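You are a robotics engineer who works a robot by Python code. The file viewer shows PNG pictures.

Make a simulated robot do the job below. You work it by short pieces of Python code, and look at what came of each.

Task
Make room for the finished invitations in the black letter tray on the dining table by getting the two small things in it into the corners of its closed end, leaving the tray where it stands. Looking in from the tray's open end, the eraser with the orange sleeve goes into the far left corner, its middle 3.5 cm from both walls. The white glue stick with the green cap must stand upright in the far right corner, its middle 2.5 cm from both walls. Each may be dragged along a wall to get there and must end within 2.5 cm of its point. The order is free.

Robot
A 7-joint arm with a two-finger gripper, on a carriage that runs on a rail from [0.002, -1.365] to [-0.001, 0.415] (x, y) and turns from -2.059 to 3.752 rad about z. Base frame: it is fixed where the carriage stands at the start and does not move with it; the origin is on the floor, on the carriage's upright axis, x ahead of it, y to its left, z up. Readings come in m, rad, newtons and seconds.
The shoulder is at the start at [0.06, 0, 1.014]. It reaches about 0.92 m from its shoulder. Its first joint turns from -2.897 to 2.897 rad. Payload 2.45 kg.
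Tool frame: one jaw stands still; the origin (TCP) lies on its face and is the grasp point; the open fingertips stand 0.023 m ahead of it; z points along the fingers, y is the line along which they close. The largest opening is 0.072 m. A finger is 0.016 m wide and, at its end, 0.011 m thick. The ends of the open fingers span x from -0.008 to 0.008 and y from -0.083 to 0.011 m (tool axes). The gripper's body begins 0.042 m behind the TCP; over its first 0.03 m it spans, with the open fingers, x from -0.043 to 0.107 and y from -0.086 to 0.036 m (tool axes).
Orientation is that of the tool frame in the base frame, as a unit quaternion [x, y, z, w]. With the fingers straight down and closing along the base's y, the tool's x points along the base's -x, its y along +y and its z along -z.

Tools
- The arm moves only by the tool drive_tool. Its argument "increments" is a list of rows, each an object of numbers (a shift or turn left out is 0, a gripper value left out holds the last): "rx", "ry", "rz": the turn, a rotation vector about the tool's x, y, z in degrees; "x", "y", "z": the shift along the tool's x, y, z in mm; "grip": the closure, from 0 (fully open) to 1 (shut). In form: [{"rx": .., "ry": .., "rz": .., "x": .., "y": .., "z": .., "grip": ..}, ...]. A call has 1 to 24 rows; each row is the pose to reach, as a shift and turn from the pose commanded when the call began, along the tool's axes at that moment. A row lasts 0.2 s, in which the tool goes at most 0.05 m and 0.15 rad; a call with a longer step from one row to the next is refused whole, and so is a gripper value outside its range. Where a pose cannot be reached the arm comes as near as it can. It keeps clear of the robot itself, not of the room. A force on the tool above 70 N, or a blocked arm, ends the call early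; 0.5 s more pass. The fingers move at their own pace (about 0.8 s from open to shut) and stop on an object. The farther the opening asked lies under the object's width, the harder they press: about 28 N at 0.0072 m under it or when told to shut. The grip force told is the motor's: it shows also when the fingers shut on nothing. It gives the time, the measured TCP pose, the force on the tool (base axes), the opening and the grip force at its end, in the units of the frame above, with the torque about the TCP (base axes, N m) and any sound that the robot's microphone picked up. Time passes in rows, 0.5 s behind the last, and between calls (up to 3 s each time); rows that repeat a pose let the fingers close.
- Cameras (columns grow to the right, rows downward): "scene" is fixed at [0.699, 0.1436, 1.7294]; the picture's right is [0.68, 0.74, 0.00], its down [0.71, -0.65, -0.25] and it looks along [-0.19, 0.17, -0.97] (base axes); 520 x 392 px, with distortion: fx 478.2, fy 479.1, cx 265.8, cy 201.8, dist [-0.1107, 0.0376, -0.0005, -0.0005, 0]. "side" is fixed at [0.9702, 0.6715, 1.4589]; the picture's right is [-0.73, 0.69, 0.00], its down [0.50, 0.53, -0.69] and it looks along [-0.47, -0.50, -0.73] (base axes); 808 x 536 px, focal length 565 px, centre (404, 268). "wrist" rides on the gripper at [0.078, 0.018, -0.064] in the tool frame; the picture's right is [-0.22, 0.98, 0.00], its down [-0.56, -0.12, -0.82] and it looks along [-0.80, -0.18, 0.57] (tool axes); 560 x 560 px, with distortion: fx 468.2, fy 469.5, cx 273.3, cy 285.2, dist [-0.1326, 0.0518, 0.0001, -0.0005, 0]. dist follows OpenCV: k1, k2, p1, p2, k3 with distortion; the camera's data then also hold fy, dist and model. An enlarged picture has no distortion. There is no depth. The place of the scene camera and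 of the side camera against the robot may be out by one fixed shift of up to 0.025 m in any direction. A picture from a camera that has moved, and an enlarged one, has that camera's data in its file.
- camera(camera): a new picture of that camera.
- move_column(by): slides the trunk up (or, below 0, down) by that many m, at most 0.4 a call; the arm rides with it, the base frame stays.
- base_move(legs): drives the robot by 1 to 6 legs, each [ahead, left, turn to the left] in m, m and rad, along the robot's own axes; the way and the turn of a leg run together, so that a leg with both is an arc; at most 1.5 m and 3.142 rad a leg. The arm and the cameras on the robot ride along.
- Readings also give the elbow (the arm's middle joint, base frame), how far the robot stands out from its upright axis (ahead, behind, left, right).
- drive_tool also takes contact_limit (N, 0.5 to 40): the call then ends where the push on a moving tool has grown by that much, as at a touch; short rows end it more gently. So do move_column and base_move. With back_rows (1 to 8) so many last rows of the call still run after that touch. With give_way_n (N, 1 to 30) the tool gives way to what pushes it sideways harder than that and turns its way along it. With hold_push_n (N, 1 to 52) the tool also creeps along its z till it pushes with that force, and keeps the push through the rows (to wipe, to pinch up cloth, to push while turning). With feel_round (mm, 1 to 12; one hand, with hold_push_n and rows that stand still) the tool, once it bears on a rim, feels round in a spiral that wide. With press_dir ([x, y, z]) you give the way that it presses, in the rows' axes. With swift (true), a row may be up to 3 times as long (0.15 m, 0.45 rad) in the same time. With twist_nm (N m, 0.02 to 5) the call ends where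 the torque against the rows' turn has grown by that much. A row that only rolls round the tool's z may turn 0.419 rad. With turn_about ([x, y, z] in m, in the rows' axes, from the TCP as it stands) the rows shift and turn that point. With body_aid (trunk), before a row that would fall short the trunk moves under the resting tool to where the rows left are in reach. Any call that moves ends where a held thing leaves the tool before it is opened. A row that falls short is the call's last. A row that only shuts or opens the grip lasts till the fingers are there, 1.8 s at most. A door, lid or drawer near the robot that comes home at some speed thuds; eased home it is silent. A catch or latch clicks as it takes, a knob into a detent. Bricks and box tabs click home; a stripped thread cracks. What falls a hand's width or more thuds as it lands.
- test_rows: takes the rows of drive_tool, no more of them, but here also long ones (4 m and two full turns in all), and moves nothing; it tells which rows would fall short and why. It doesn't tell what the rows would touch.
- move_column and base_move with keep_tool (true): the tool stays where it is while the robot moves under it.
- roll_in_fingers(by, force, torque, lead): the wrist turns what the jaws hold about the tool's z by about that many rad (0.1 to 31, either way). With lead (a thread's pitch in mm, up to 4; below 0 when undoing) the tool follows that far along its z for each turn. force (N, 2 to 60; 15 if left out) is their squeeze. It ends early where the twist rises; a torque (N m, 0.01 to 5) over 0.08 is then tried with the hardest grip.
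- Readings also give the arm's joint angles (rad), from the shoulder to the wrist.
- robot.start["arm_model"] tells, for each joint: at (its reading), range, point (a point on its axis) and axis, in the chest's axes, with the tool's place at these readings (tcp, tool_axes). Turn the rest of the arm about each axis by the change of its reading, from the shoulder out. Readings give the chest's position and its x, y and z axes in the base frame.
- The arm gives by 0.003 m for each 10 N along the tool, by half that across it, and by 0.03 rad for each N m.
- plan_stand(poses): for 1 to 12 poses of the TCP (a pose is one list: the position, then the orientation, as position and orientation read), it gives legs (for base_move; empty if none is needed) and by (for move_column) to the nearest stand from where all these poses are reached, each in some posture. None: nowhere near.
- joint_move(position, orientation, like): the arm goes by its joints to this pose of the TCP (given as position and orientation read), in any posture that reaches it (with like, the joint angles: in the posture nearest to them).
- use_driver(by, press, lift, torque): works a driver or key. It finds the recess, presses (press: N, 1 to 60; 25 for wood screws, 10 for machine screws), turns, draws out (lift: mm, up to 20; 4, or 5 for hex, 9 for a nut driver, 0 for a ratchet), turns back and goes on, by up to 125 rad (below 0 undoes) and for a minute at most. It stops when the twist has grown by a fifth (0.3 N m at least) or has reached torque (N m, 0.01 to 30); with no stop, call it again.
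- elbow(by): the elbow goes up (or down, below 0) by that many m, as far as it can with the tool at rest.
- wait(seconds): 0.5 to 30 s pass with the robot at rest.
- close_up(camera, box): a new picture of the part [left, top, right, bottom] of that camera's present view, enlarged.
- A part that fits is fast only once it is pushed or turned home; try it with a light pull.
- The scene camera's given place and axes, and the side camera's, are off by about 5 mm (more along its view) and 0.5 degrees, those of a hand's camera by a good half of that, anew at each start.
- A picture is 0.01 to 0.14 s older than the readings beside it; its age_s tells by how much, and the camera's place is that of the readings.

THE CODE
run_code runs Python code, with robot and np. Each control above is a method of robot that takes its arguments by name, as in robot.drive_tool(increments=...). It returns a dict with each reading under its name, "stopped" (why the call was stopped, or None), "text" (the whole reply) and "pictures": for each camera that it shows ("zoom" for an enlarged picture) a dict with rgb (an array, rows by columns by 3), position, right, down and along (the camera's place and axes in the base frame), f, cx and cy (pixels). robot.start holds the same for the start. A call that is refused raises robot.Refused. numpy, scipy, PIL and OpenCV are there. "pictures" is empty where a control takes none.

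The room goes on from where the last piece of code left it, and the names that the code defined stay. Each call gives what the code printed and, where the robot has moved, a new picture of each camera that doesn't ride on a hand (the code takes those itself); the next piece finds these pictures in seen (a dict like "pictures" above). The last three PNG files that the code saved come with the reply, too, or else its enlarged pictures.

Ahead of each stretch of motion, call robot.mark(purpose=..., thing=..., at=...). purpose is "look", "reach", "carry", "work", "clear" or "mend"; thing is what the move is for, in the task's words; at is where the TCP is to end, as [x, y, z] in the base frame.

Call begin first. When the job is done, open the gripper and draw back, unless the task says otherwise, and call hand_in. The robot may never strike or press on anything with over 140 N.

Request:
begin()

```text
The code runs in /workdir/runs/start0.
t: 0.0
position: [0.4864, -0.0172, 1.0446]
orientation: [0.0, 1.0, 0.0, 0.0]
contact_force: [-0.6, -0.3, -0.2]
wrist_torque: [0.0, 0.0, 0.03]
opening: 0.072
grasp_force: 0.0
joint angles: [0.136, 0.278, 0.117, 1.955, -0.328, 1.066, -0.286]
elbow: [0.208, -0.0153, 1.3933]
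trunk travel left (down, up): [-0.497, 0.093]
robot x, y, heading: [-0.0003, -0.0025, -0.0]
stands out: [0.541, 0.228, 0.625, 1.575]
chest position: [-0.0004, 0.0002, 1.0147]
chest axes: [[1.0, 0.0, 0.0], [0.0, 1.0, 0.0], [0.0, 0.0, 1.0]]
at 0 s; pictures: scene, side
```

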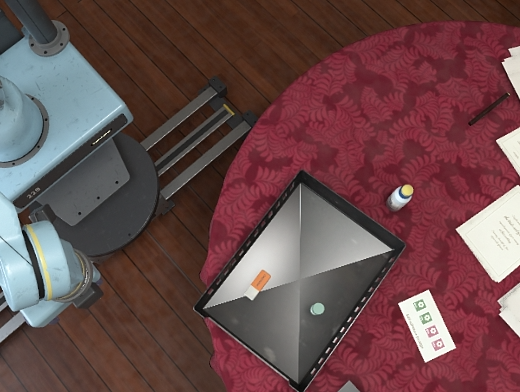

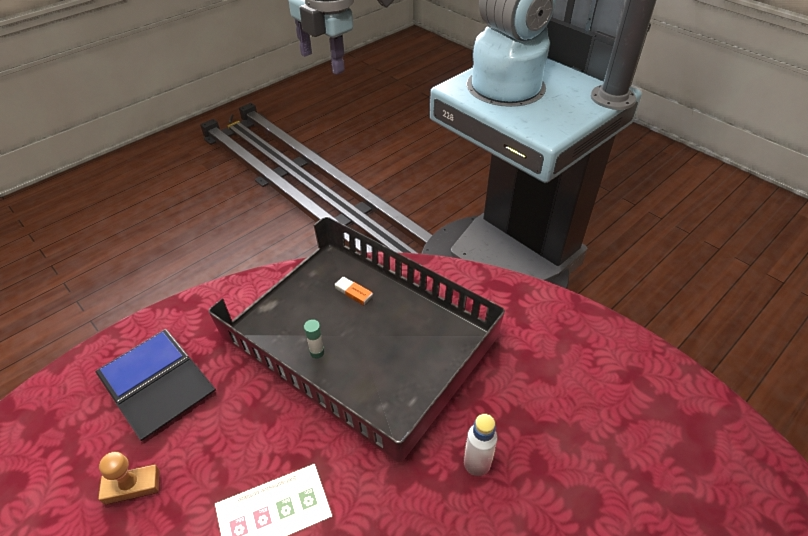

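```python
print(robot.start.keys())
print(robot.start['arm_model'])
for k,v in robot.start['pictures'].items():
    print(k,{a:b for a,b in v.items() if a!='rgb'})
from PIL import Image
z1=robot.close_up(camera='side',box=[190,190,530,480])
z2=robot.close_up(camera='scene',box=[180,155,420,392])
w=robot.camera(camera='wrist')
print(z1['text']);print(w['text'])
for n,z in (('z1',z1),('z2',z2),('w',w)):
    for k,v in z['pictures'].items():
        print(k,v['rgb'].shape,{a:b for a,b in v.items() if a!='rgb'})
        Image.fromarray(v['rgb']).save(n+'.png')
```

```text
dict_keys(['stopped', 'text', 't', 'position', 'orientation', 'contact_force', 'wrist_torque', 'opening', 'grasp_force', 'joint angles', 'elbow', 'trunk travel left (down, up)', 'robot x, y, heading', 'stands out', 'chest position', 'chest axes', 'pictures', 'arm_model'])
{'at': [0.13666, 0.27751, 0.11729, 1.95512, -0.32742, 1.06587, -0.28588], 'range': [[-2.86234, 2.86234], [-1.46608, 2.05949], [-2.56563, 2.56563], [0.03491, 2.56563], [-2.86234, 2.86234], [-2.86234, 2.86234], [-3.00197, 3.00197]], 'point': [[0.06, 0.0, -0.1684], [0.06, 0.0, 0.0], [0.0931, -0.0045, 0.1171], [0.207, -0.0157, 0.3799], [0.3124, -0.0171, 0.3466], [0.4866, -0.017, 0.2115], [0.4866, -0.017, 0.1415]], 'axis': [[0.0, 0.0, -1.0], [0.1363, 0.9907, 0.0], [0.2715, -0.0373, 0.9617], [0.0239, 0.9992, 0.032], [0.7902, 0.0008, -0.6129], [0.2443, 0.8308, -0.5001], [0.0001, 0.0001, -1.0]], 'slides': [False, False, False, False, False, False, False], 'tcp': [0.4866, -0.017, 0.0299], 'tool_axes': [[-1.0, 0.0, -0.0001], [0.0, 1.0, 0.0001], [0.0001, 0.0001, -1.0]]}
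scene {'position': array([0.699 , 0.1436, 1.7294]), 'right': array([0.675 , 0.7378, 0.    ]), 'down': array([ 0.7134, -0.6528, -0.2548]), 'along': array([-0.188,  0.172, -0.967]), 'f': 478.2, 'cx': 265.8, 'cy': 201.8, 'fy': 479.1, 'dist': array([-0.1107,  0.0376, -0.0005, -0.0005,  0.    ]), 'model': 'radial', 'age_s': 0.017}
wrist {'position': array([ 4.0760e-01, -7.0000e-04,  1.1078e+00]), 'right': array([2.178e-01, 9.760e-01, 1.000e-04]), 'down': array([ 0.5599, -0.1251,  0.819 ]), 'along': array([ 0.7994, -0.1783, -0.5738]), 'f': 468.2, 'cx': 273.3, 'cy': 285.2, 'fy': 469.5, 'dist': array([-1.326e-01,  5.180e-02,  1.000e-04, -5.000e-04,  0.000e+00]), 'model': 'radial', 'age_s': 0.016}
side {'position': array([0.9702, 0.6715, 1.4589]), 'right': array([-0.7281,  0.6855,  0.    ]), 'down': array([ 0.4989,  0.5299, -0.6858]), 'along': array([-0.4701, -0.4993, -0.7278]), 'f': 565.3, 'cx': 404.0, 'cy': 268.0, 'age_s': 0.025}
1.85 times; it has an f, cx and cy of its own
taken
zoom (536, 808, 3) {'position': array([0.9702, 0.6715, 1.4589]), 'right': array([-0.7281,  0.6855,  0.    ]), 'down': array([ 0.4989,  0.5299, -0.6858]), 'along': array([-0.4701, -0.4993, -0.7278]), 'f': 1044.7, 'cx': 485.3, 'cy': 144.2, 'age_s': 0.025}
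zoom (392, 520, 3) {'position': array([0.699 , 0.1436, 1.7294]), 'right': array([0.675 , 0.7378, 0.    ]), 'down': array([ 0.7134, -0.6528, -0.2548]), 'along': array([-0.188,  0.172, -0.967]), 'f': 771.6, 'cx': 202.4, 'cy': 76.1, 'age_s': 0.017}
wrist (560, 560, 3) {'position': array([ 4.0760e-01, -7.0000e-04,  1.1078e+00]), 'right': array([2.178e-01, 9.760e-01, 1.000e-04]), 'down': array([ 0.5599, -0.1251,  0.819 ]), 'along': array([ 0.7994, -0.1783, -0.5738]), 'f': 468.2, 'cx': 273.3, 'cy': 285.2, 'fy': 469.5, 'dist': array([-1.326e-01,  5.180e-02,  1.000e-04, -5.000e-04,  0.000e+00]), 'model': 'radial', 'age_s': 0.016}
at 0 s; pictures: z1.png, z2.png, w.png
```

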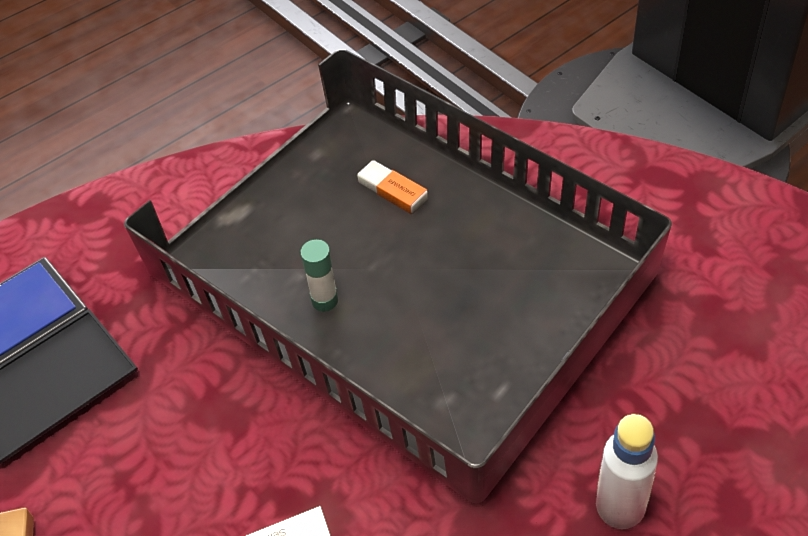

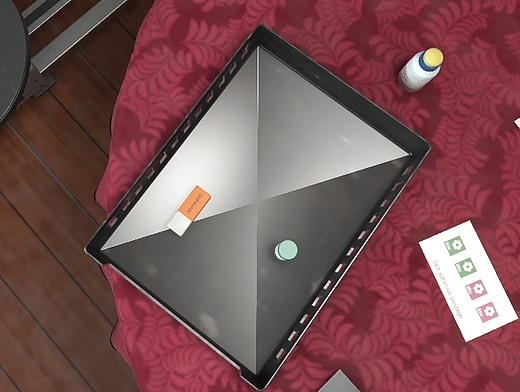

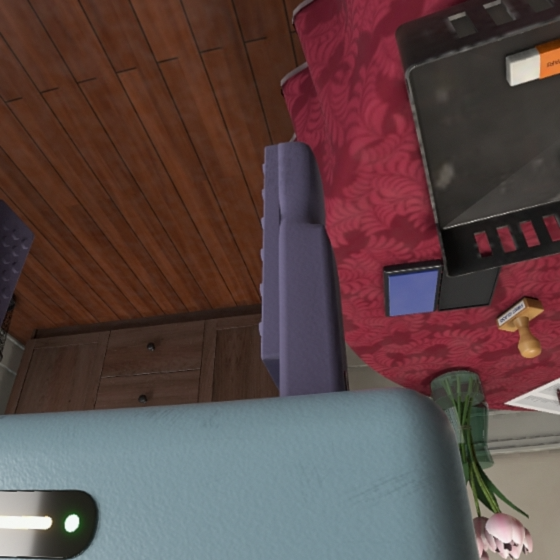

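```python
import cv2
def ray(c,u,v):
    if 'dist' in c and c['dist'] is not None:
        K=np.array([[c['f'],0,c['cx']],[0,c.get('fy',c['f']),c['cy']],[0,0,1]])
        p=cv2.undistortPointsIter(np.array([[[u,v]]],float),K,np.array(c['dist']),None,None,(3,100,1e-9))[0,0] if hasattr(cv2,'undistortPointsIter') else cv2.undistortPoints(np.array([[[u,v]]],float),K,np.array(c['dist']))[0,0]
    else:
        p=[(u-c['cx'])/c['f'],(v-c['cy'])/c['f']]
    d=c['right']*p[0]+c['down']*p[1]+c['along']
    return np.array(c['position']),d/np.linalg.norm(d)
def tri(*rs):
    A=np.zeros((3,3));b=np.zeros(3)
    for o,d in rs:
        M=np.eye(3)-np.outer(d,d);A+=M;b+=M@o
    p=np.linalg.solve(A,b)
    return p,[round(float(np.linalg.norm(np.cross(p-o,d))),4) for o,d in rs]
def onz(r,z):
    o,d=r;return o+d*(z-o[2])/d[2]
def proj(c,P):
    P=np.array(P)-c['position']
    x=P@c['right']/(P@c['along']);y=P@c['down']/(P@c['along'])
    if 'dist' in c:
        k1,k2,p1,p2,k3=c['dist'];r2=x*x+y*y;s=1+k1*r2+k2*r2*r2
        x,y=x*s+2*p1*x*y+p2*(r2+2*x*x),y*s+p1*(r2+2*y*y)+2*p2*x*y
    return np.array([c['cx']+c['f']*x,c['cy']+c.get('fy',c['f'])*y]).T
def zoom(cam,box,name,scale=1):
    z=robot.close_up(camera=cam,box=box)['pictures']['zoom']
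    im=Image.fromarray(z['rgb'])
    if scale!=1: im=im.resize((im.width*scale,im.height*scale),Image.LANCZOS)
    im.save(name+'.png');return z
np.set_printoptions(precision=4,suppress=True)
Z1=z1['pictures']['zoom'];Z2=z2['pictures']['zoom'];W0=w['pictures']['wrist']
A=zoom('side',[280,268,400,368],'a')
B=zoom('scene',[235,255,340,335],'b',2)
C=zoom('wrist',[380,0,560,180],'c')
```

```text
at 0 s; pictures: a.png, b.png, c.png
```

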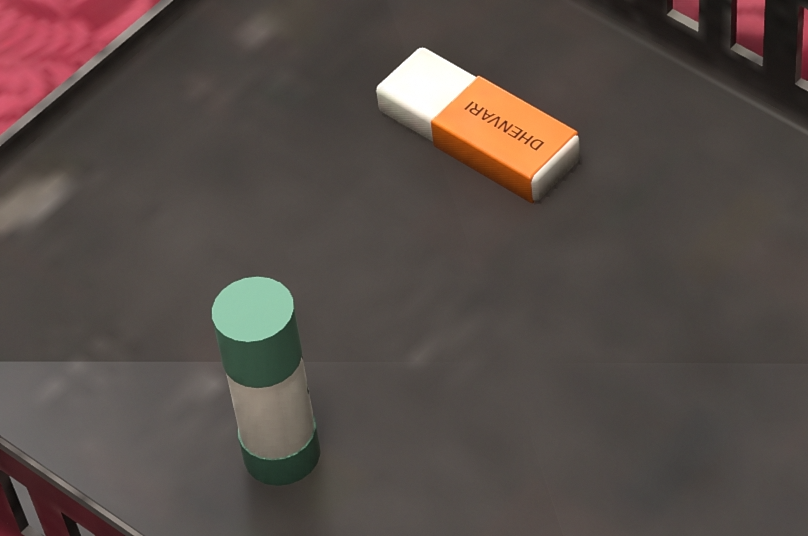

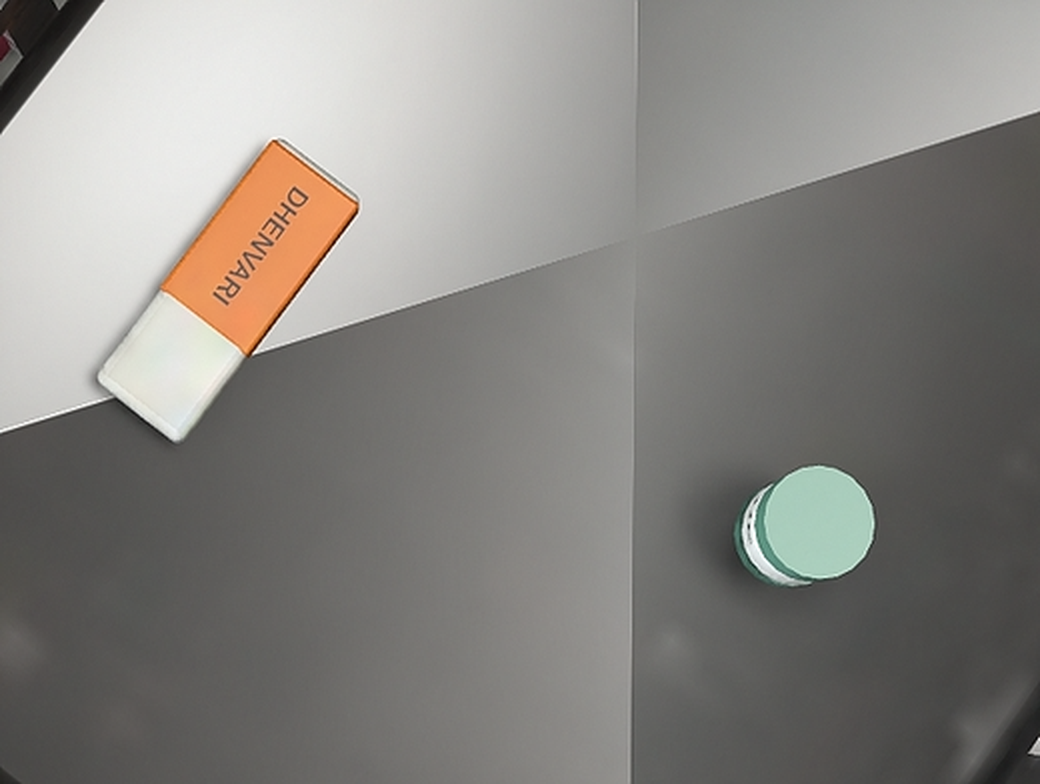

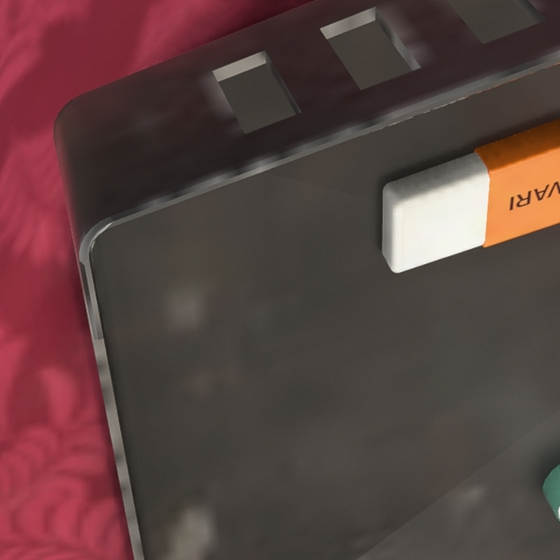

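```python
def h(u,v): return ((u-0.5)/2,(v-0.5)/2)
pts={'b-':((477,76),(162,291),(488,168)),'b+':((432,121),(247,356),(485,246)),'e-':((578,131),(275,140),None),'e+':((532,178),(357,204),None),'glue':((253,309),(819,522),None)}
for k,(a,b,c) in pts.items():
    ra,rb=ray(A,*a),ray(B,*h(*b))
    print(k,tri(ra,rb))
    if c: 
        rc=ray(C,*c);print('   side+wrist',tri(ra,rc),'scene+wrist',tri(rb,rc))
D=zoom('side',[440,270,540,370],'a')
E=zoom('side',[350,385,450,475],'b')
F=zoom('scene',[275,160,415,280],'c',2)
```

```text
b- (array([0.6178, 0.177 , 0.7868]), [0.0021, 0.0021])
   side+wrist (array([0.6133, 0.1632, 0.7737]), [0.0065, 0.0065]) scene+wrist (array([0.6216, 0.1706, 0.7632]), [0.0073, 0.0073])
b+ (array([0.6388, 0.1811, 0.7863]), [0.0024, 0.0024])
   side+wrist (array([0.635 , 0.1679, 0.7742]), [0.0068, 0.0068]) scene+wrist (array([0.6433, 0.1745, 0.7654]), [0.0073, 0.0073])
e- (array([0.6107, 0.2145, 0.7876]), [0.0022, 0.0022])
e+ (array([0.6315, 0.2181, 0.7864]), [0.0022, 0.0022])
glue (array([0.7383, 0.2377, 0.8389]), [0.0018, 0.0018])
at 0 s; pictures: a.png, b.png, c.png
```

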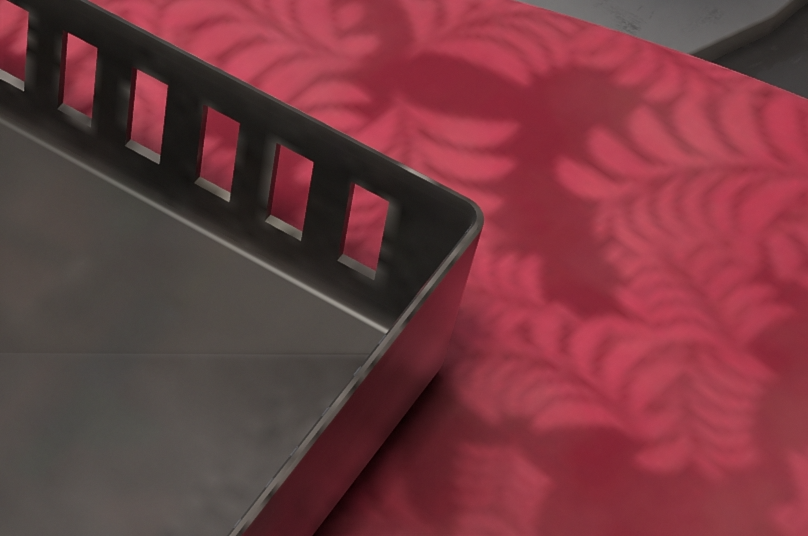

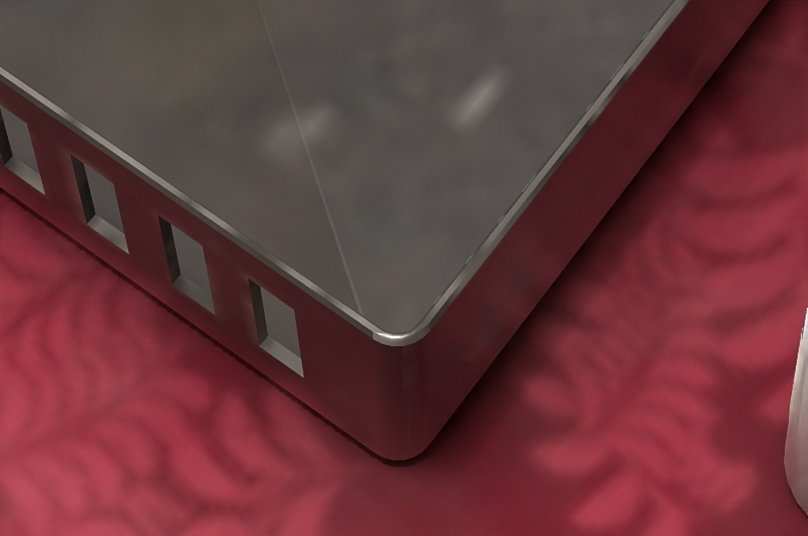

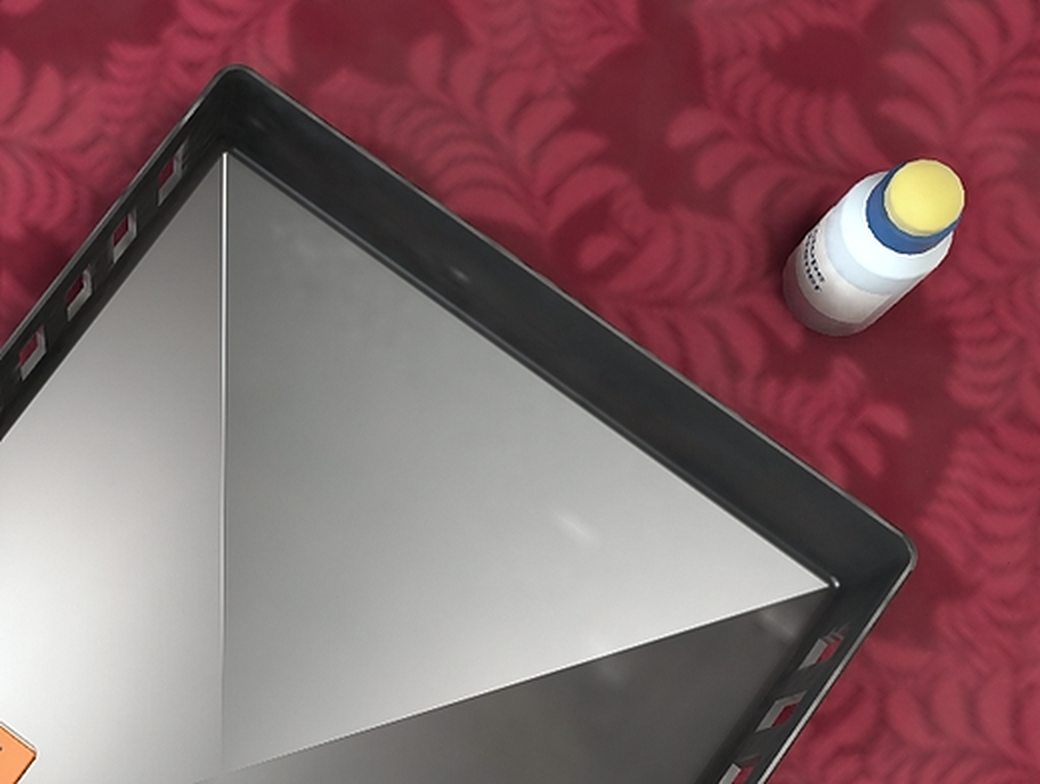

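```python
print('rim far-left',tri(ray(D,480,212),ray(F,*h(233,67))))
print('rim far-right',tri(ray(E,398,340),ray(F,*h(914,555))))
print('bottle top',tri(ray(Z1,635,430),ray(F,*h(926,196))))
print('floor near-left',tri(ray(Z1,348,103),ray(Z2,104,249)))
for z in (0.765,0.77,0.775):
    print(z,onz(ray(F,*h(225,151)),z),onz(ray(F,*h(837,584)),z),'glue base',onz(ray(A,281,453),z),onz(ray(B,*h(787,533)),z))
    print('  outer bottom',onz(ray(E,398,461),z))
# eraser
for p in ((97,378),(178,443),(277,138),(361,201)): print(onz(ray(B,*h(*p)),0.7866))
print('glue dia',np.linalg.norm(onz(ray(B,*h(764,522)),0.839)-onz(ray(B,*h(875,522)),0.839)))
for z in (0.7866,0.776,0.774): print(z,proj(A,[0.6315,0.2181,z]))
G=zoom('side',[195,205,385,345],'a')
H=zoom('wrist',[370,180,560,370],'b')
I=zoom('side',[80,290,300,510],'c')
```

```text
rim far-left (array([0.523 , 0.3996, 0.8368]), [0.0025, 0.0025])
rim far-right (array([0.7663, 0.4431, 0.8351]), [0.0023, 0.0023])
bottle top (array([0.694 , 0.5078, 0.8775]), [0.0022, 0.0022])
floor near-left (array([0.5916, 0.0814, 0.7823]), [0.0021, 0.0021])
0.765 [0.5303 0.3966 0.765 ] [0.7637 0.4406 0.765 ] glue base [0.7333 0.2323 0.765 ] [0.7405 0.2382 0.765 ]
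  outer bottom [0.7599 0.4388 0.765 ]
0.77 [0.5312 0.3953 0.77  ] [0.7634 0.4391 0.77  ] glue base [0.735  0.2355 0.77  ] [0.7402 0.2377 0.77  ]
  outer bottom [0.7614 0.4405 0.77  ]
0.775 [0.532  0.3939 0.775 ] [0.763  0.4376 0.775 ] glue base [0.7367 0.2387 0.775 ] [0.74   0.2373 0.775 ]
  outer bottom [0.7629 0.4422 0.775 ]
[0.6237 0.1547 0.7866]
[0.6443 0.1581 0.7866]
[0.6126 0.2139 0.7866]
[0.6335 0.2179 0.7866]
glue dia 0.020963926642858587
0.7866 [524.6887 179.4789]
0.776 [526.6318 202.8635]
0.774 [526.9947 207.2299]
at 0 s; pictures: a.png, b.png, c.png
```

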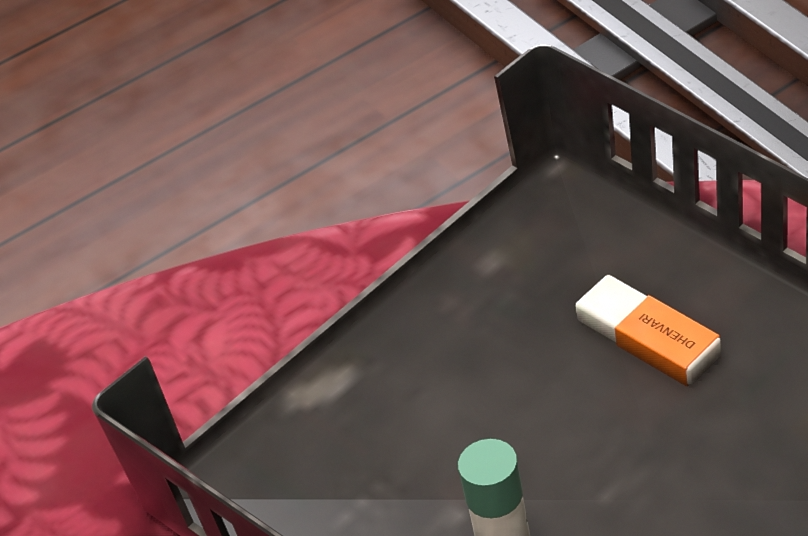

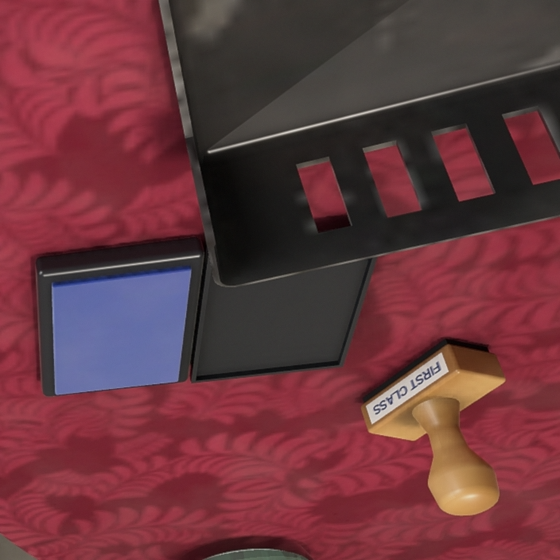

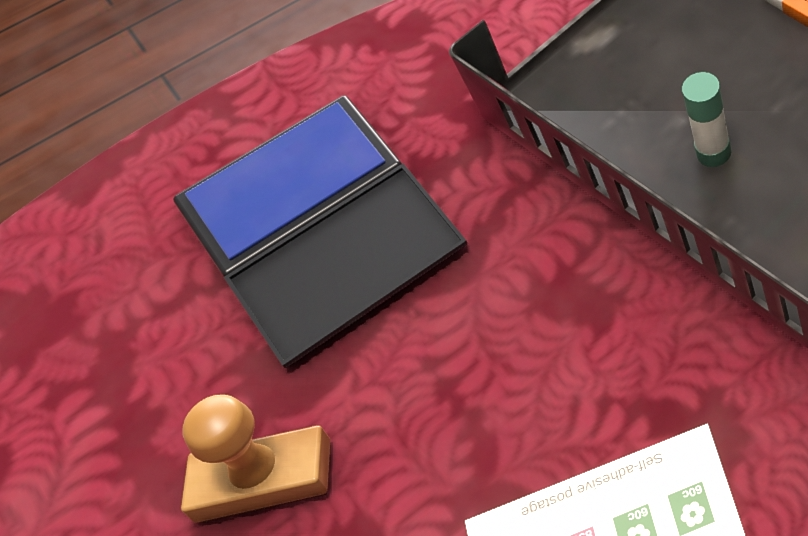

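```python
NL=tri(ray(G,540,47),ray(Z2,85,249));NR=tri(ray(G,96,405),ray(Z2,260,389));print(NL,NR)
P=[NL[0],NR[0],np.array([0.6178,0.177,0.7868]),np.array([0.6388,0.1811,0.7863])]
R_=[ray(C,92,228),ray(H,220,283),ray(C,488,168),ray(C,485,246)]
for s,wv in (((187,192),(52,282)),((337,103),(191,268)),((385,160),(180,381)),((231,258),(56,394))):
    P.append(onz(ray(I,*s),0.785)+[0.0015,-0.0015,0]);R_.append(ray(H,*wv))
P.append(onz(ray(Z2,255,374),0.776)+[-0.0015,0.0015,0]);R_.append(ray(H,206,152))
print(P[-1])
def shift(P,R_): return tri(*[(o-p,d) for p,(o,d) in zip(P,R_)])
print(shift(P[:4],R_[:4]));print(shift(P,R_))
J=zoom('side',[270,0,390,90],'a')
for y in (0.0055,-0.0775):
    print(proj(J,np.array(robot.start['position'])+[0,y,-0.023]))
K=zoom('scene',[0,220,140,340],'b',2)
for y in (0.0055,-0.0775):
    print(2*proj(K,np.array(robot.start['position'])+[0,y,-0.023]))
```

```text
(array([0.5833, 0.0686, 0.8339]), [0.0014, 0.0014]) (array([0.8251, 0.1125, 0.8325]), [0.0011, 0.0011])
[0.8169 0.1185 0.776 ]
(array([-0.0025, -0.0196, -0.0071]), [0.0018, 0.0008, 0.0011, 0.0007])
(array([-0.0184, -0.0246,  0.0045]), [0.0078, 0.0009, 0.0074, 0.0075, 0.0581, 0.0585, 0.0449, 0.0562, 0.0017])
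[404.0622 444.0257]
[217.3962 335.9576]
[656.0302 441.733 ]
[365.3419 690.1427]
at 0 s; pictures: a.png, b.png
```

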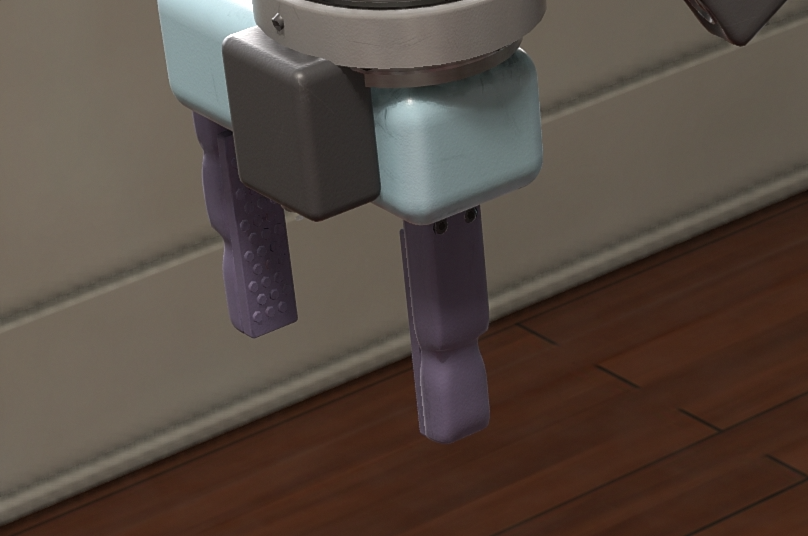

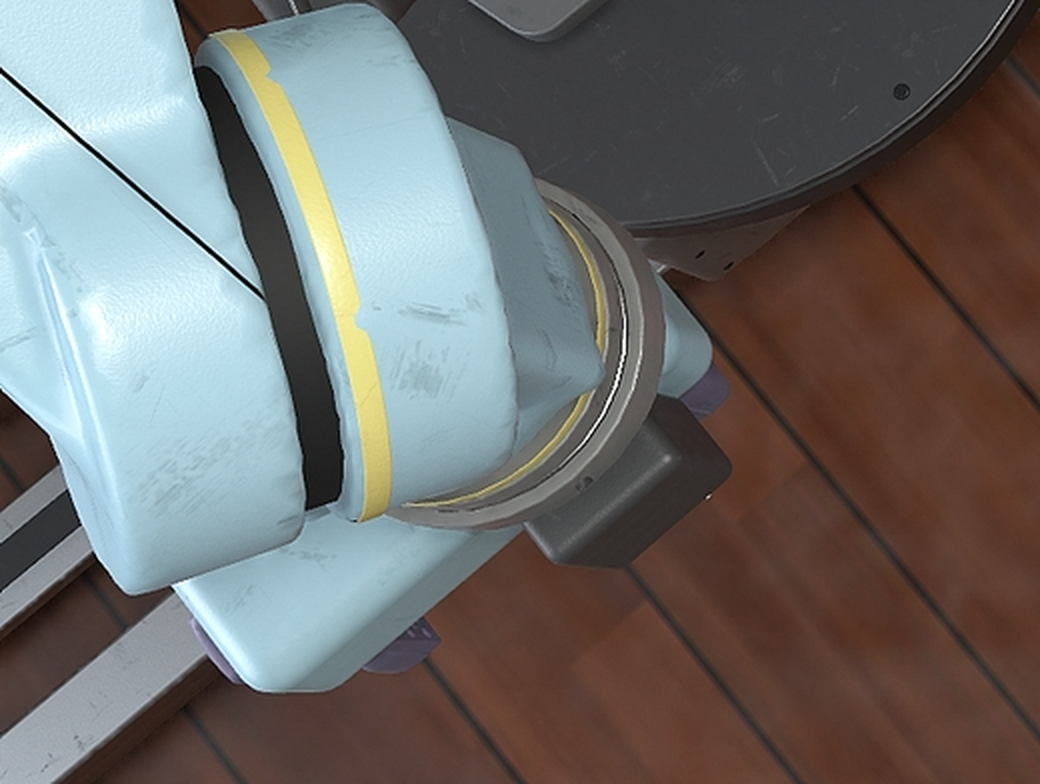

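```python
P=P[:4]+[P[-1]];R_=R_[:4]+[R_[-1]]
for s,wv in (((337,103),(52,282)),((385,160),(191,268)),((231,258),(180,381)),((187,192),(56,394))):
    P.append(onz(ray(I,*s),0.785)+[0.0015,-0.0015,0]);R_.append(ray(H,*wv))
print(shift(P,R_))
p0=np.array(robot.start['position'])
for y,a,b in ((0.0055,(453,428),(700,392)),(-0.0775,(264,322),(408,645))):
    t=tri(ray(J,*a),ray(K,*h(*b)));print(t,p0+[0,y,-0.023]-t[0])
L=zoom('side',[250,0,660,200],'a')
Image.fromarray(robot.start['pictures']['scene']['rgb']).resize((1040,784)).save('b.png')
```

```text
(array([-0.0017, -0.0196, -0.009 ]), [0.0021, 0.0019, 0.0003, 0.0011, 0.0012, 0.0029, 0.0007, 0.0001, 0.001])
(array([0.4854, 0.0059, 1.0319]), [0.002, 0.002]) [ 0.001  -0.0176 -0.0103]
(array([ 0.4851, -0.0775,  1.0307]), [0.0026, 0.0026]) [ 0.0013 -0.0172 -0.0091]
at 0 s; pictures: a.png, b.png
```

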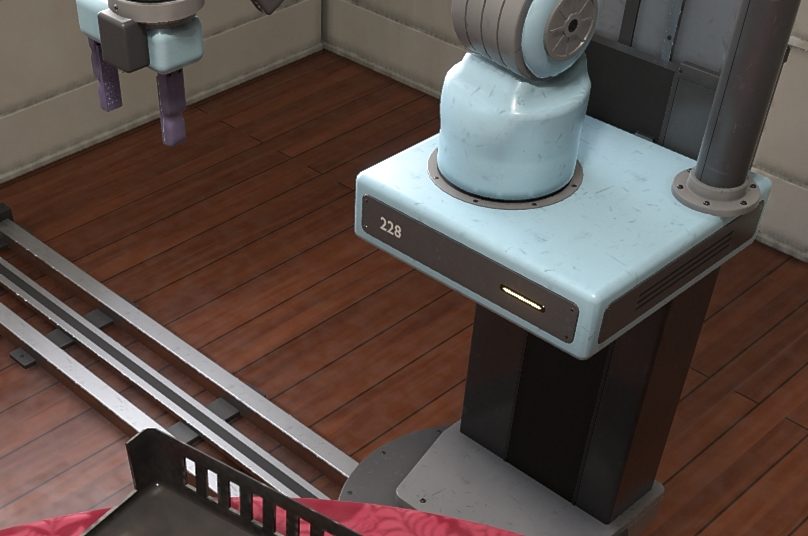

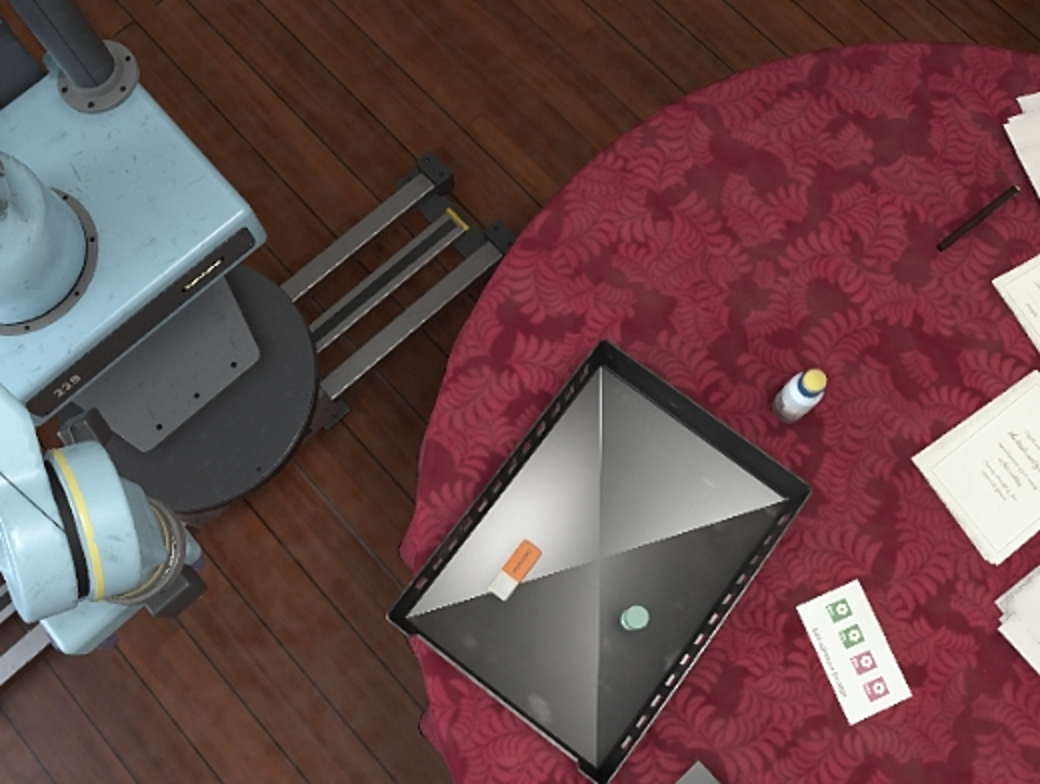

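```python
from scipy.spatial.transform import Rotation as Rot, Slerp
S=np.array([-0.0003,-0.0185,-0.0095])
FL=np.array([0.523,0.3996,0.8368])+S;FR=np.array([0.7663,0.4431,0.8351])+S
ang=np.radians(10.2);U=np.array([np.cos(ang),np.sin(ang),0]);V=np.array([-np.sin(ang),np.cos(ang),0]);Zup=np.array([0,0,1.])
floor=0.7665
def ori(ydeg):
    a=np.radians(ydeg);y=np.array([np.cos(a),np.sin(a),0]);z=-Zup
    return Rot.from_matrix(np.c_[np.cross(y,z),y,z])
def at(p,z): return np.array([p[0],p[1],z])
er=np.array([0.627,0.187,0.7866])+S; gl=np.array([0.7383,0.2377,0.8389])+S
erT=FL+0.035*U-0.035*V; glT=FR-0.025*U-0.025*V
Re,Rg=ori(190.2),ori(100.2)
poses=[list(at(er-0.011*U,0.792))+list(Re.as_quat()),list(at(erT-0.011*U,0.792))+list(Re.as_quat()),list(at(gl+0.0105*V,0.825))+list(Rg.as_quat()),list(at(glT+0.0105*V,0.825))+list(Rg.as_quat()),list(at(glT+0.0105*V,0.93))+list(Rg.as_quat())]
poses=[[float(x) for x in p] for p in poses]
print(np.array(poses))
print(robot.plan_stand(poses=poses)['text'])
# finger profile from the wrist picture (silhouette on the outer side)
for uv in ((308,147),(319,175),(324,222),(331,240),(340,310),(346,385)):
    o,d=ray(W0,*uv)
    for x in (-0.008,0.008):
        q=o+d*(p0[0]+x-o[0])/d[0];print(uv,x,(q-p0)*1000,end=' | ')
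    print()
```

```text
[[ 0.6159  0.1666  0.792   0.7672 -0.6414  0.      0.    ]
 [ 0.5525  0.3509  0.792   0.7672 -0.6414  0.      0.    ]
 [ 0.7361  0.2295  0.825  -0.0889  0.996   0.     -0.    ]
 [ 0.744   0.4059  0.825  -0.0889  0.996   0.     -0.    ]
 [ 0.744   0.4059  0.93   -0.0889  0.996   0.     -0.    ]]
legs: [[-0.0006, 0.3766, 0.0]]
by: 0.0
(308, 147) -0.008 [ -8.       9.1084 -26.0339] | (308, 147) 0.008 [  8.       7.438  -46.1998] | 
(319, 175) -0.008 [ -8.      11.0943 -15.7696] | (319, 175) 0.008 [  8.       9.8726 -33.6159] | 
(324, 222) -0.008 [-8.     11.2658 -1.6401] | (324, 222) 0.008 [  8.      10.083  -16.2933] | 
(331, 240) -0.008 [-8.     12.3271  3.3415] | (331, 240) 0.008 [  8.      11.3841 -10.1859] | 
(340, 310) -0.008 [-8.     12.7607 19.5455] | (340, 310) 0.008 [ 8.     11.9156  9.6801] | 
(346, 385) -0.008 [-8.     12.6287 33.6465] | (346, 385) 0.008 [ 8.     11.7539 26.9678] |
at 0 s; pictures: scene, side
```

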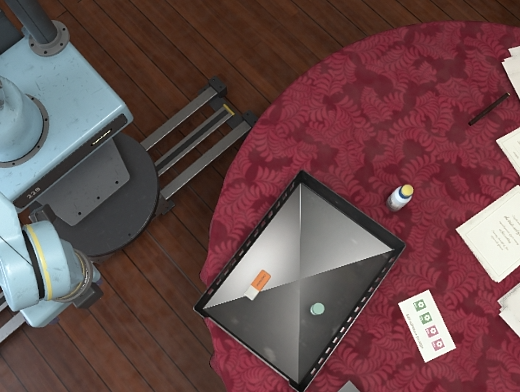

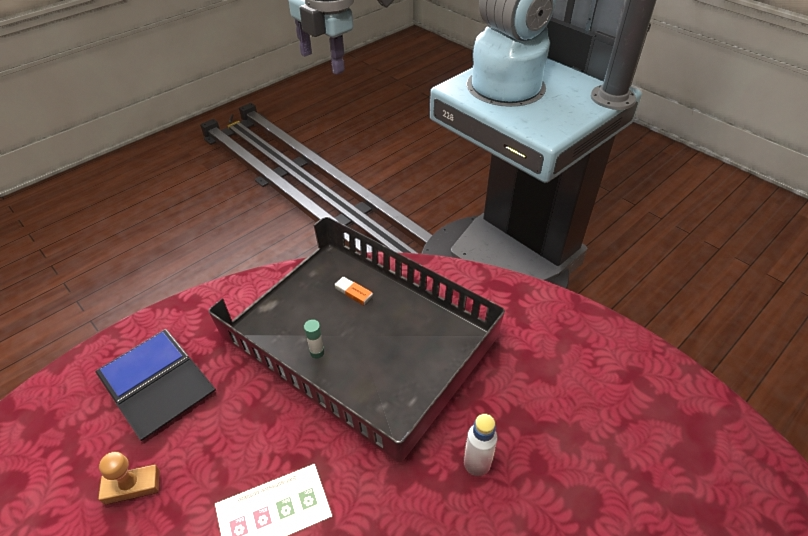

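```python
cur={'p':np.array(robot.start['position']),'R':Rot.from_quat(robot.start['orientation'])}
def torows(ps,Rs,gs=None):
    rows=[]
    for i,(p,R) in enumerate(zip(ps,Rs)):
        d=cur['R'].inv().apply(np.array(p)-cur['p'])*1000
        r=(cur['R'].inv()*R).as_rotvec(degrees=True)
        row=dict(x=float(d[0]),y=float(d[1]),z=float(d[2]),rx=float(r[0]),ry=float(r[1]),rz=float(r[2]))
        if gs is not None and gs[i] is not None: row['grip']=float(gs[i])
        rows.append(row)
    return rows
for dy in (0.25,0.30,0.33):
    sh=np.array([0,dy,0])
    ps=[at(gl+0.0105*V,0.89),at(gl+0.0105*V,0.82),at(gl+0.0105*V,0.85),at(glT+0.0105*V,0.85),at(glT+0.0105*V,0.82),at(glT+0.0105*V,0.90),at(er-0.011*U,0.88),at(er-0.011*U,0.79),at(erT-0.011*U,0.81),at(erT-0.011*U,0.79),at(erT-0.011*U,0.95)]
    print(dy,robot.test_rows(increments=torows([p-sh for p in ps],[Rg]*6+[Re]*5))['text'])
```

```text
0.25 every row is in reach
0.3 every row is in reach
0.33 every row is in reach
at 0 s; pictures: scene, side
```

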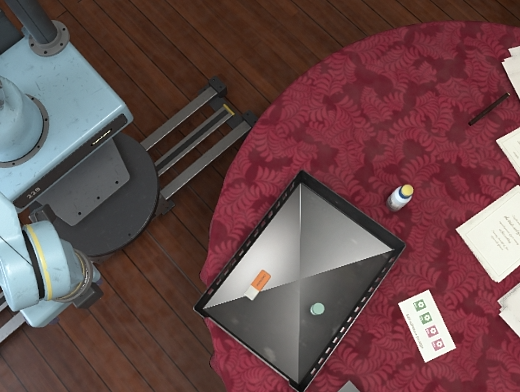

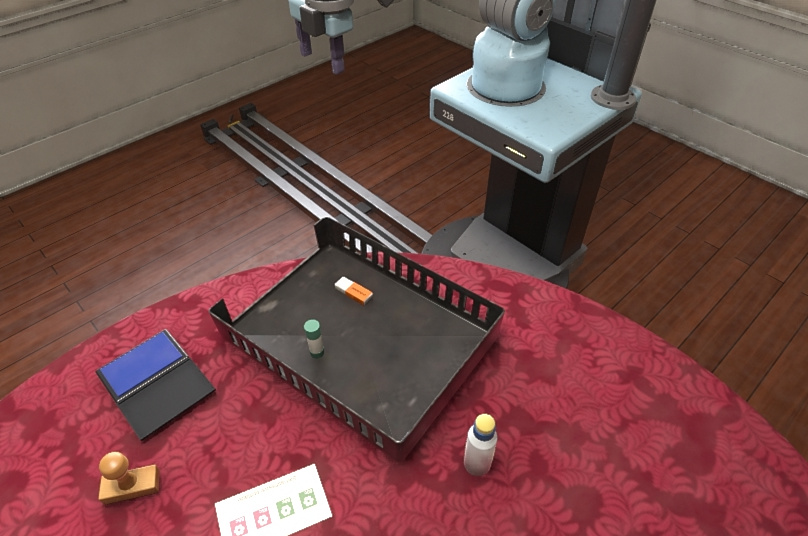

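```python
def sync(r):
    cur['p']=np.array(r['position']);cur['R']=Rot.from_quat(r['orientation'])
def sm(t): return t*t*(3-2*t)
def bez(ctrl,n):
    out=[]
    for i in range(1,n+1):
        t=sm(i/n);c=[np.array(x,float) for x in ctrl]
        while len(c)>1: c=[a*(1-t)+b*t for a,b in zip(c[:-1],c[1:])]
        out.append(c[0])
    return out
def rots(R0,R1,n):
    s=Slerp([0,1],Rot.concatenate([R0,R1]));return [s(sm(i/n)) for i in range(1,n+1)]
def g(mm): return 1-mm/72
def go(ps,Rs,gs=None,**kw):
    r=robot.drive_tool(increments=torows(ps,Rs,gs),**kw)
    if r['stopped']: sync(r)
    else: cur['p']=np.array(ps[-1]);cur['R']=Rs[-1]
    print('stopped',r['stopped'],'aim',np.array(ps[-1]),{k:r[k] for k in ('position','orientation','contact_force','opening','grasp_force')})
    return r
pre=at(gl+0.0145*V,0.870)
robot.mark(purpose='reach',thing='white glue stick with the green cap',at=[float(x) for x in at(gl+0.0105*V,0.82)])
r=robot.base_move(legs=[[-0.0005,0.28,0.0]]);print(r['text']);sync(r)
W1=robot.camera(camera='wrist')['pictures']['wrist'];Image.fromarray(W1['rgb']).save('a.png')
if not r['stopped']:
    n=13
    r=go(bez([cur['p'],at(pre,0.97),pre],n),rots(cur['R'],Rg,n),[g(36)]*n)
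    W2=robot.camera(camera='wrist')['pictures']['wrist'];Image.fromarray(W2['rgb']).save('b.png')
    M=zoom('side',[250,255,380,370],'c')
```

```text
t: 2.2
position: [0.4877, 0.265, 1.0438]
orientation: [0.0, 1.0, 0.0, 0.0]
contact_force: [0.2, -1.5, -0.1]
wrist_torque: [0.0, -0.01, 0.04]
opening: 0.072
grasp_force: 0.0
joint angles: [0.136, 0.278, 0.117, 1.955, -0.328, 1.066, -0.286]
elbow: [0.2064, 0.2668, 1.3936]
trunk travel left (down, up): [-0.497, 0.093]
robot x, y, heading: [-0.0001, 0.2789, 0.0]
stands out: [0.541, 0.228, 0.343, 1.857]
chest position: [0.0006, 0.2808, 1.0148]
chest axes: [[1.0, 0.0, -0.0002], [0.0, 1.0, 0.0], [0.0002, 0.0, 1.0]]
stopped None aim [0.7354 0.2335 0.87  ] {'position': [0.7346, 0.2346, 0.8702], 'orientation': [-0.088, 0.996, 0.002, -0.001], 'contact_force': [0.0, 0.2, -0.3], 'opening': 0.036, 'grasp_force': 0.0}
at 5 s; pictures: scene, side, a.png, b.png, c.png
```

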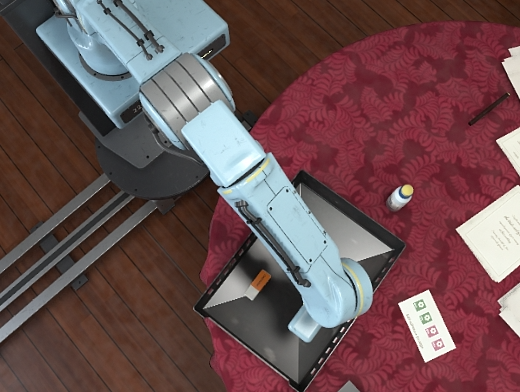

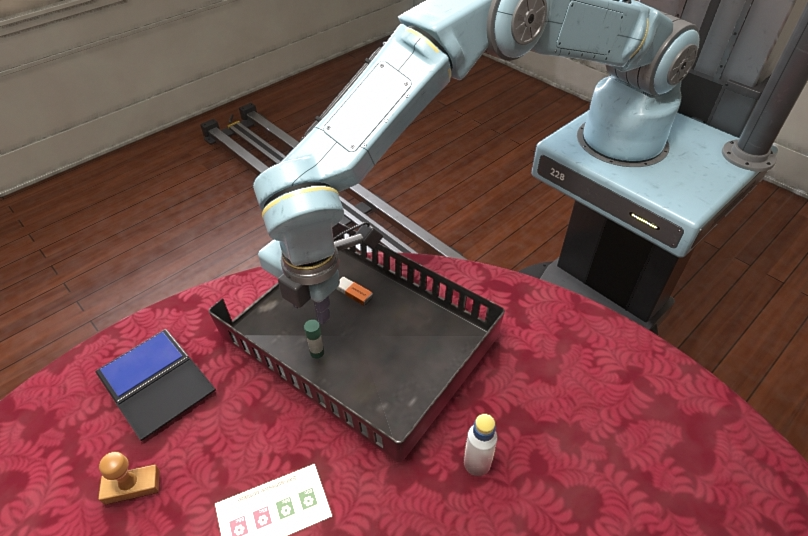

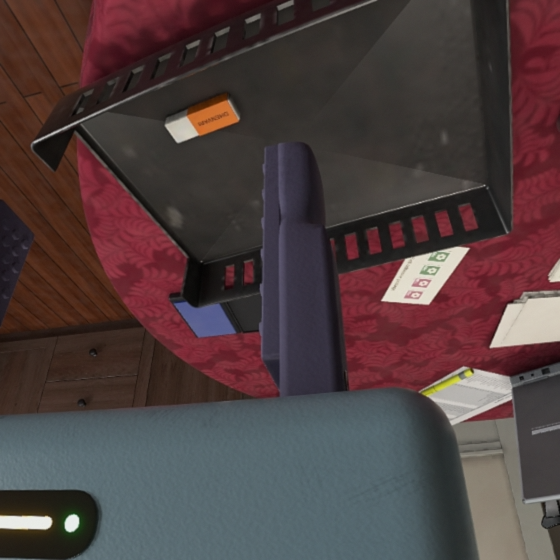

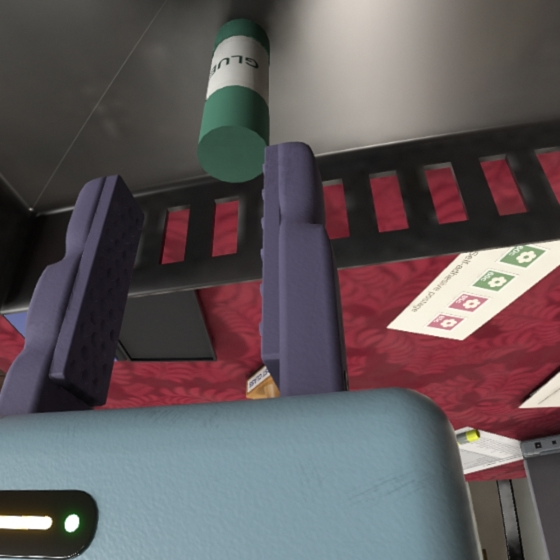

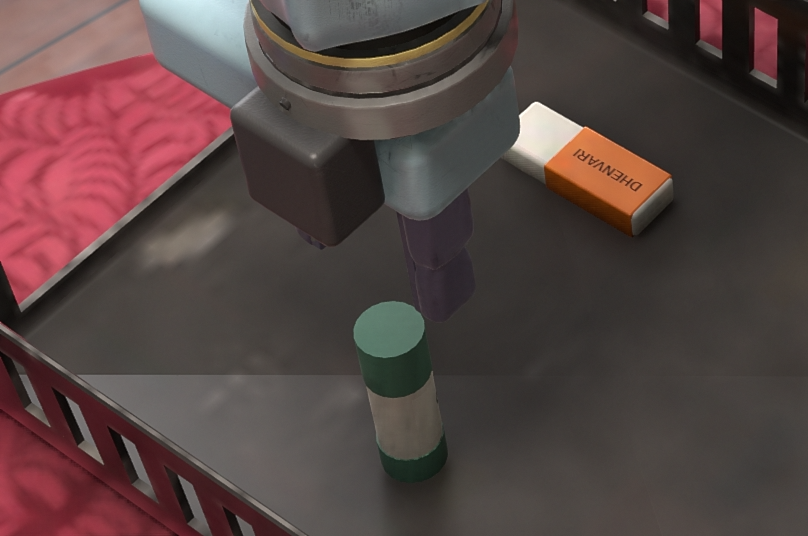

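```python
pm=np.array(r['position']);Rm=Rot.from_quat(r['orientation'])
def tool(P): return Rm.inv().apply(np.array(P)-pm)*1000
def sh(rr): return (rr[0]+S,rr[1])
print('pred top',proj(W2,gl),'pred base',proj(W2,at(gl,floor)))
print('tip pred in side',proj(M,pm+Rm.apply([0,0.0055,0.023])-S))
print('FR pred W1',proj(W1,FR),'floor corner',proj(W1,np.array([0.7615,0.4387,0.776])+S))
for nm,p in (('b-',[0.6178,0.177,0.7868]),('b+',[0.6388,0.1811,0.7863]),('e+',[0.6315,0.2181,0.7864])): print(nm,proj(W1,np.array(p)+S))
N=robot.close_up(camera='wrist',box=[140,0,340,200])['pictures']['zoom']
im=cv2.resize(N['rgb'],None,fx=2,fy=2,interpolation=cv2.INTER_CUBIC)
th=np.linspace(0,2*np.pi,40)
for z in (gl[2],floor):
    for q in proj(N,at(gl,z)+0.0105*np.c_[np.cos(th),np.sin(th),0*th]): cv2.circle(im,(int(2*q[0]+1),int(2*q[1]+1)),2,(255,0,0),-1)
for t in ([0.008,0,0.023],[-0.008,0,0.023],[0.008,0.011,0.023],[0.008,0,0.01]):
    q=proj(N,pm+Rm.apply(t));cv2.circle(im,(int(2*q[0]+1),int(2*q[1]+1)),3,(255,255,0),-1)
Image.fromarray(im).save('a.png')
Image.fromarray(W1['rgb'][0:320]).resize((1680,960),Image.LANCZOS).save('b.png')
```

```text
pred top [221.0124 150.1573] pred base [232.8564  41.4684]
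tip pred in side [431.8034 326.597 ]
FR pred W1 [505.816  233.1926] floor corner [484.8657 186.0353]
b- [182.6393 118.4507]
b+ [195.9826 137.2263]
e+ [234.9676 121.9775]
at 5 s; pictures: a.png, b.png
```

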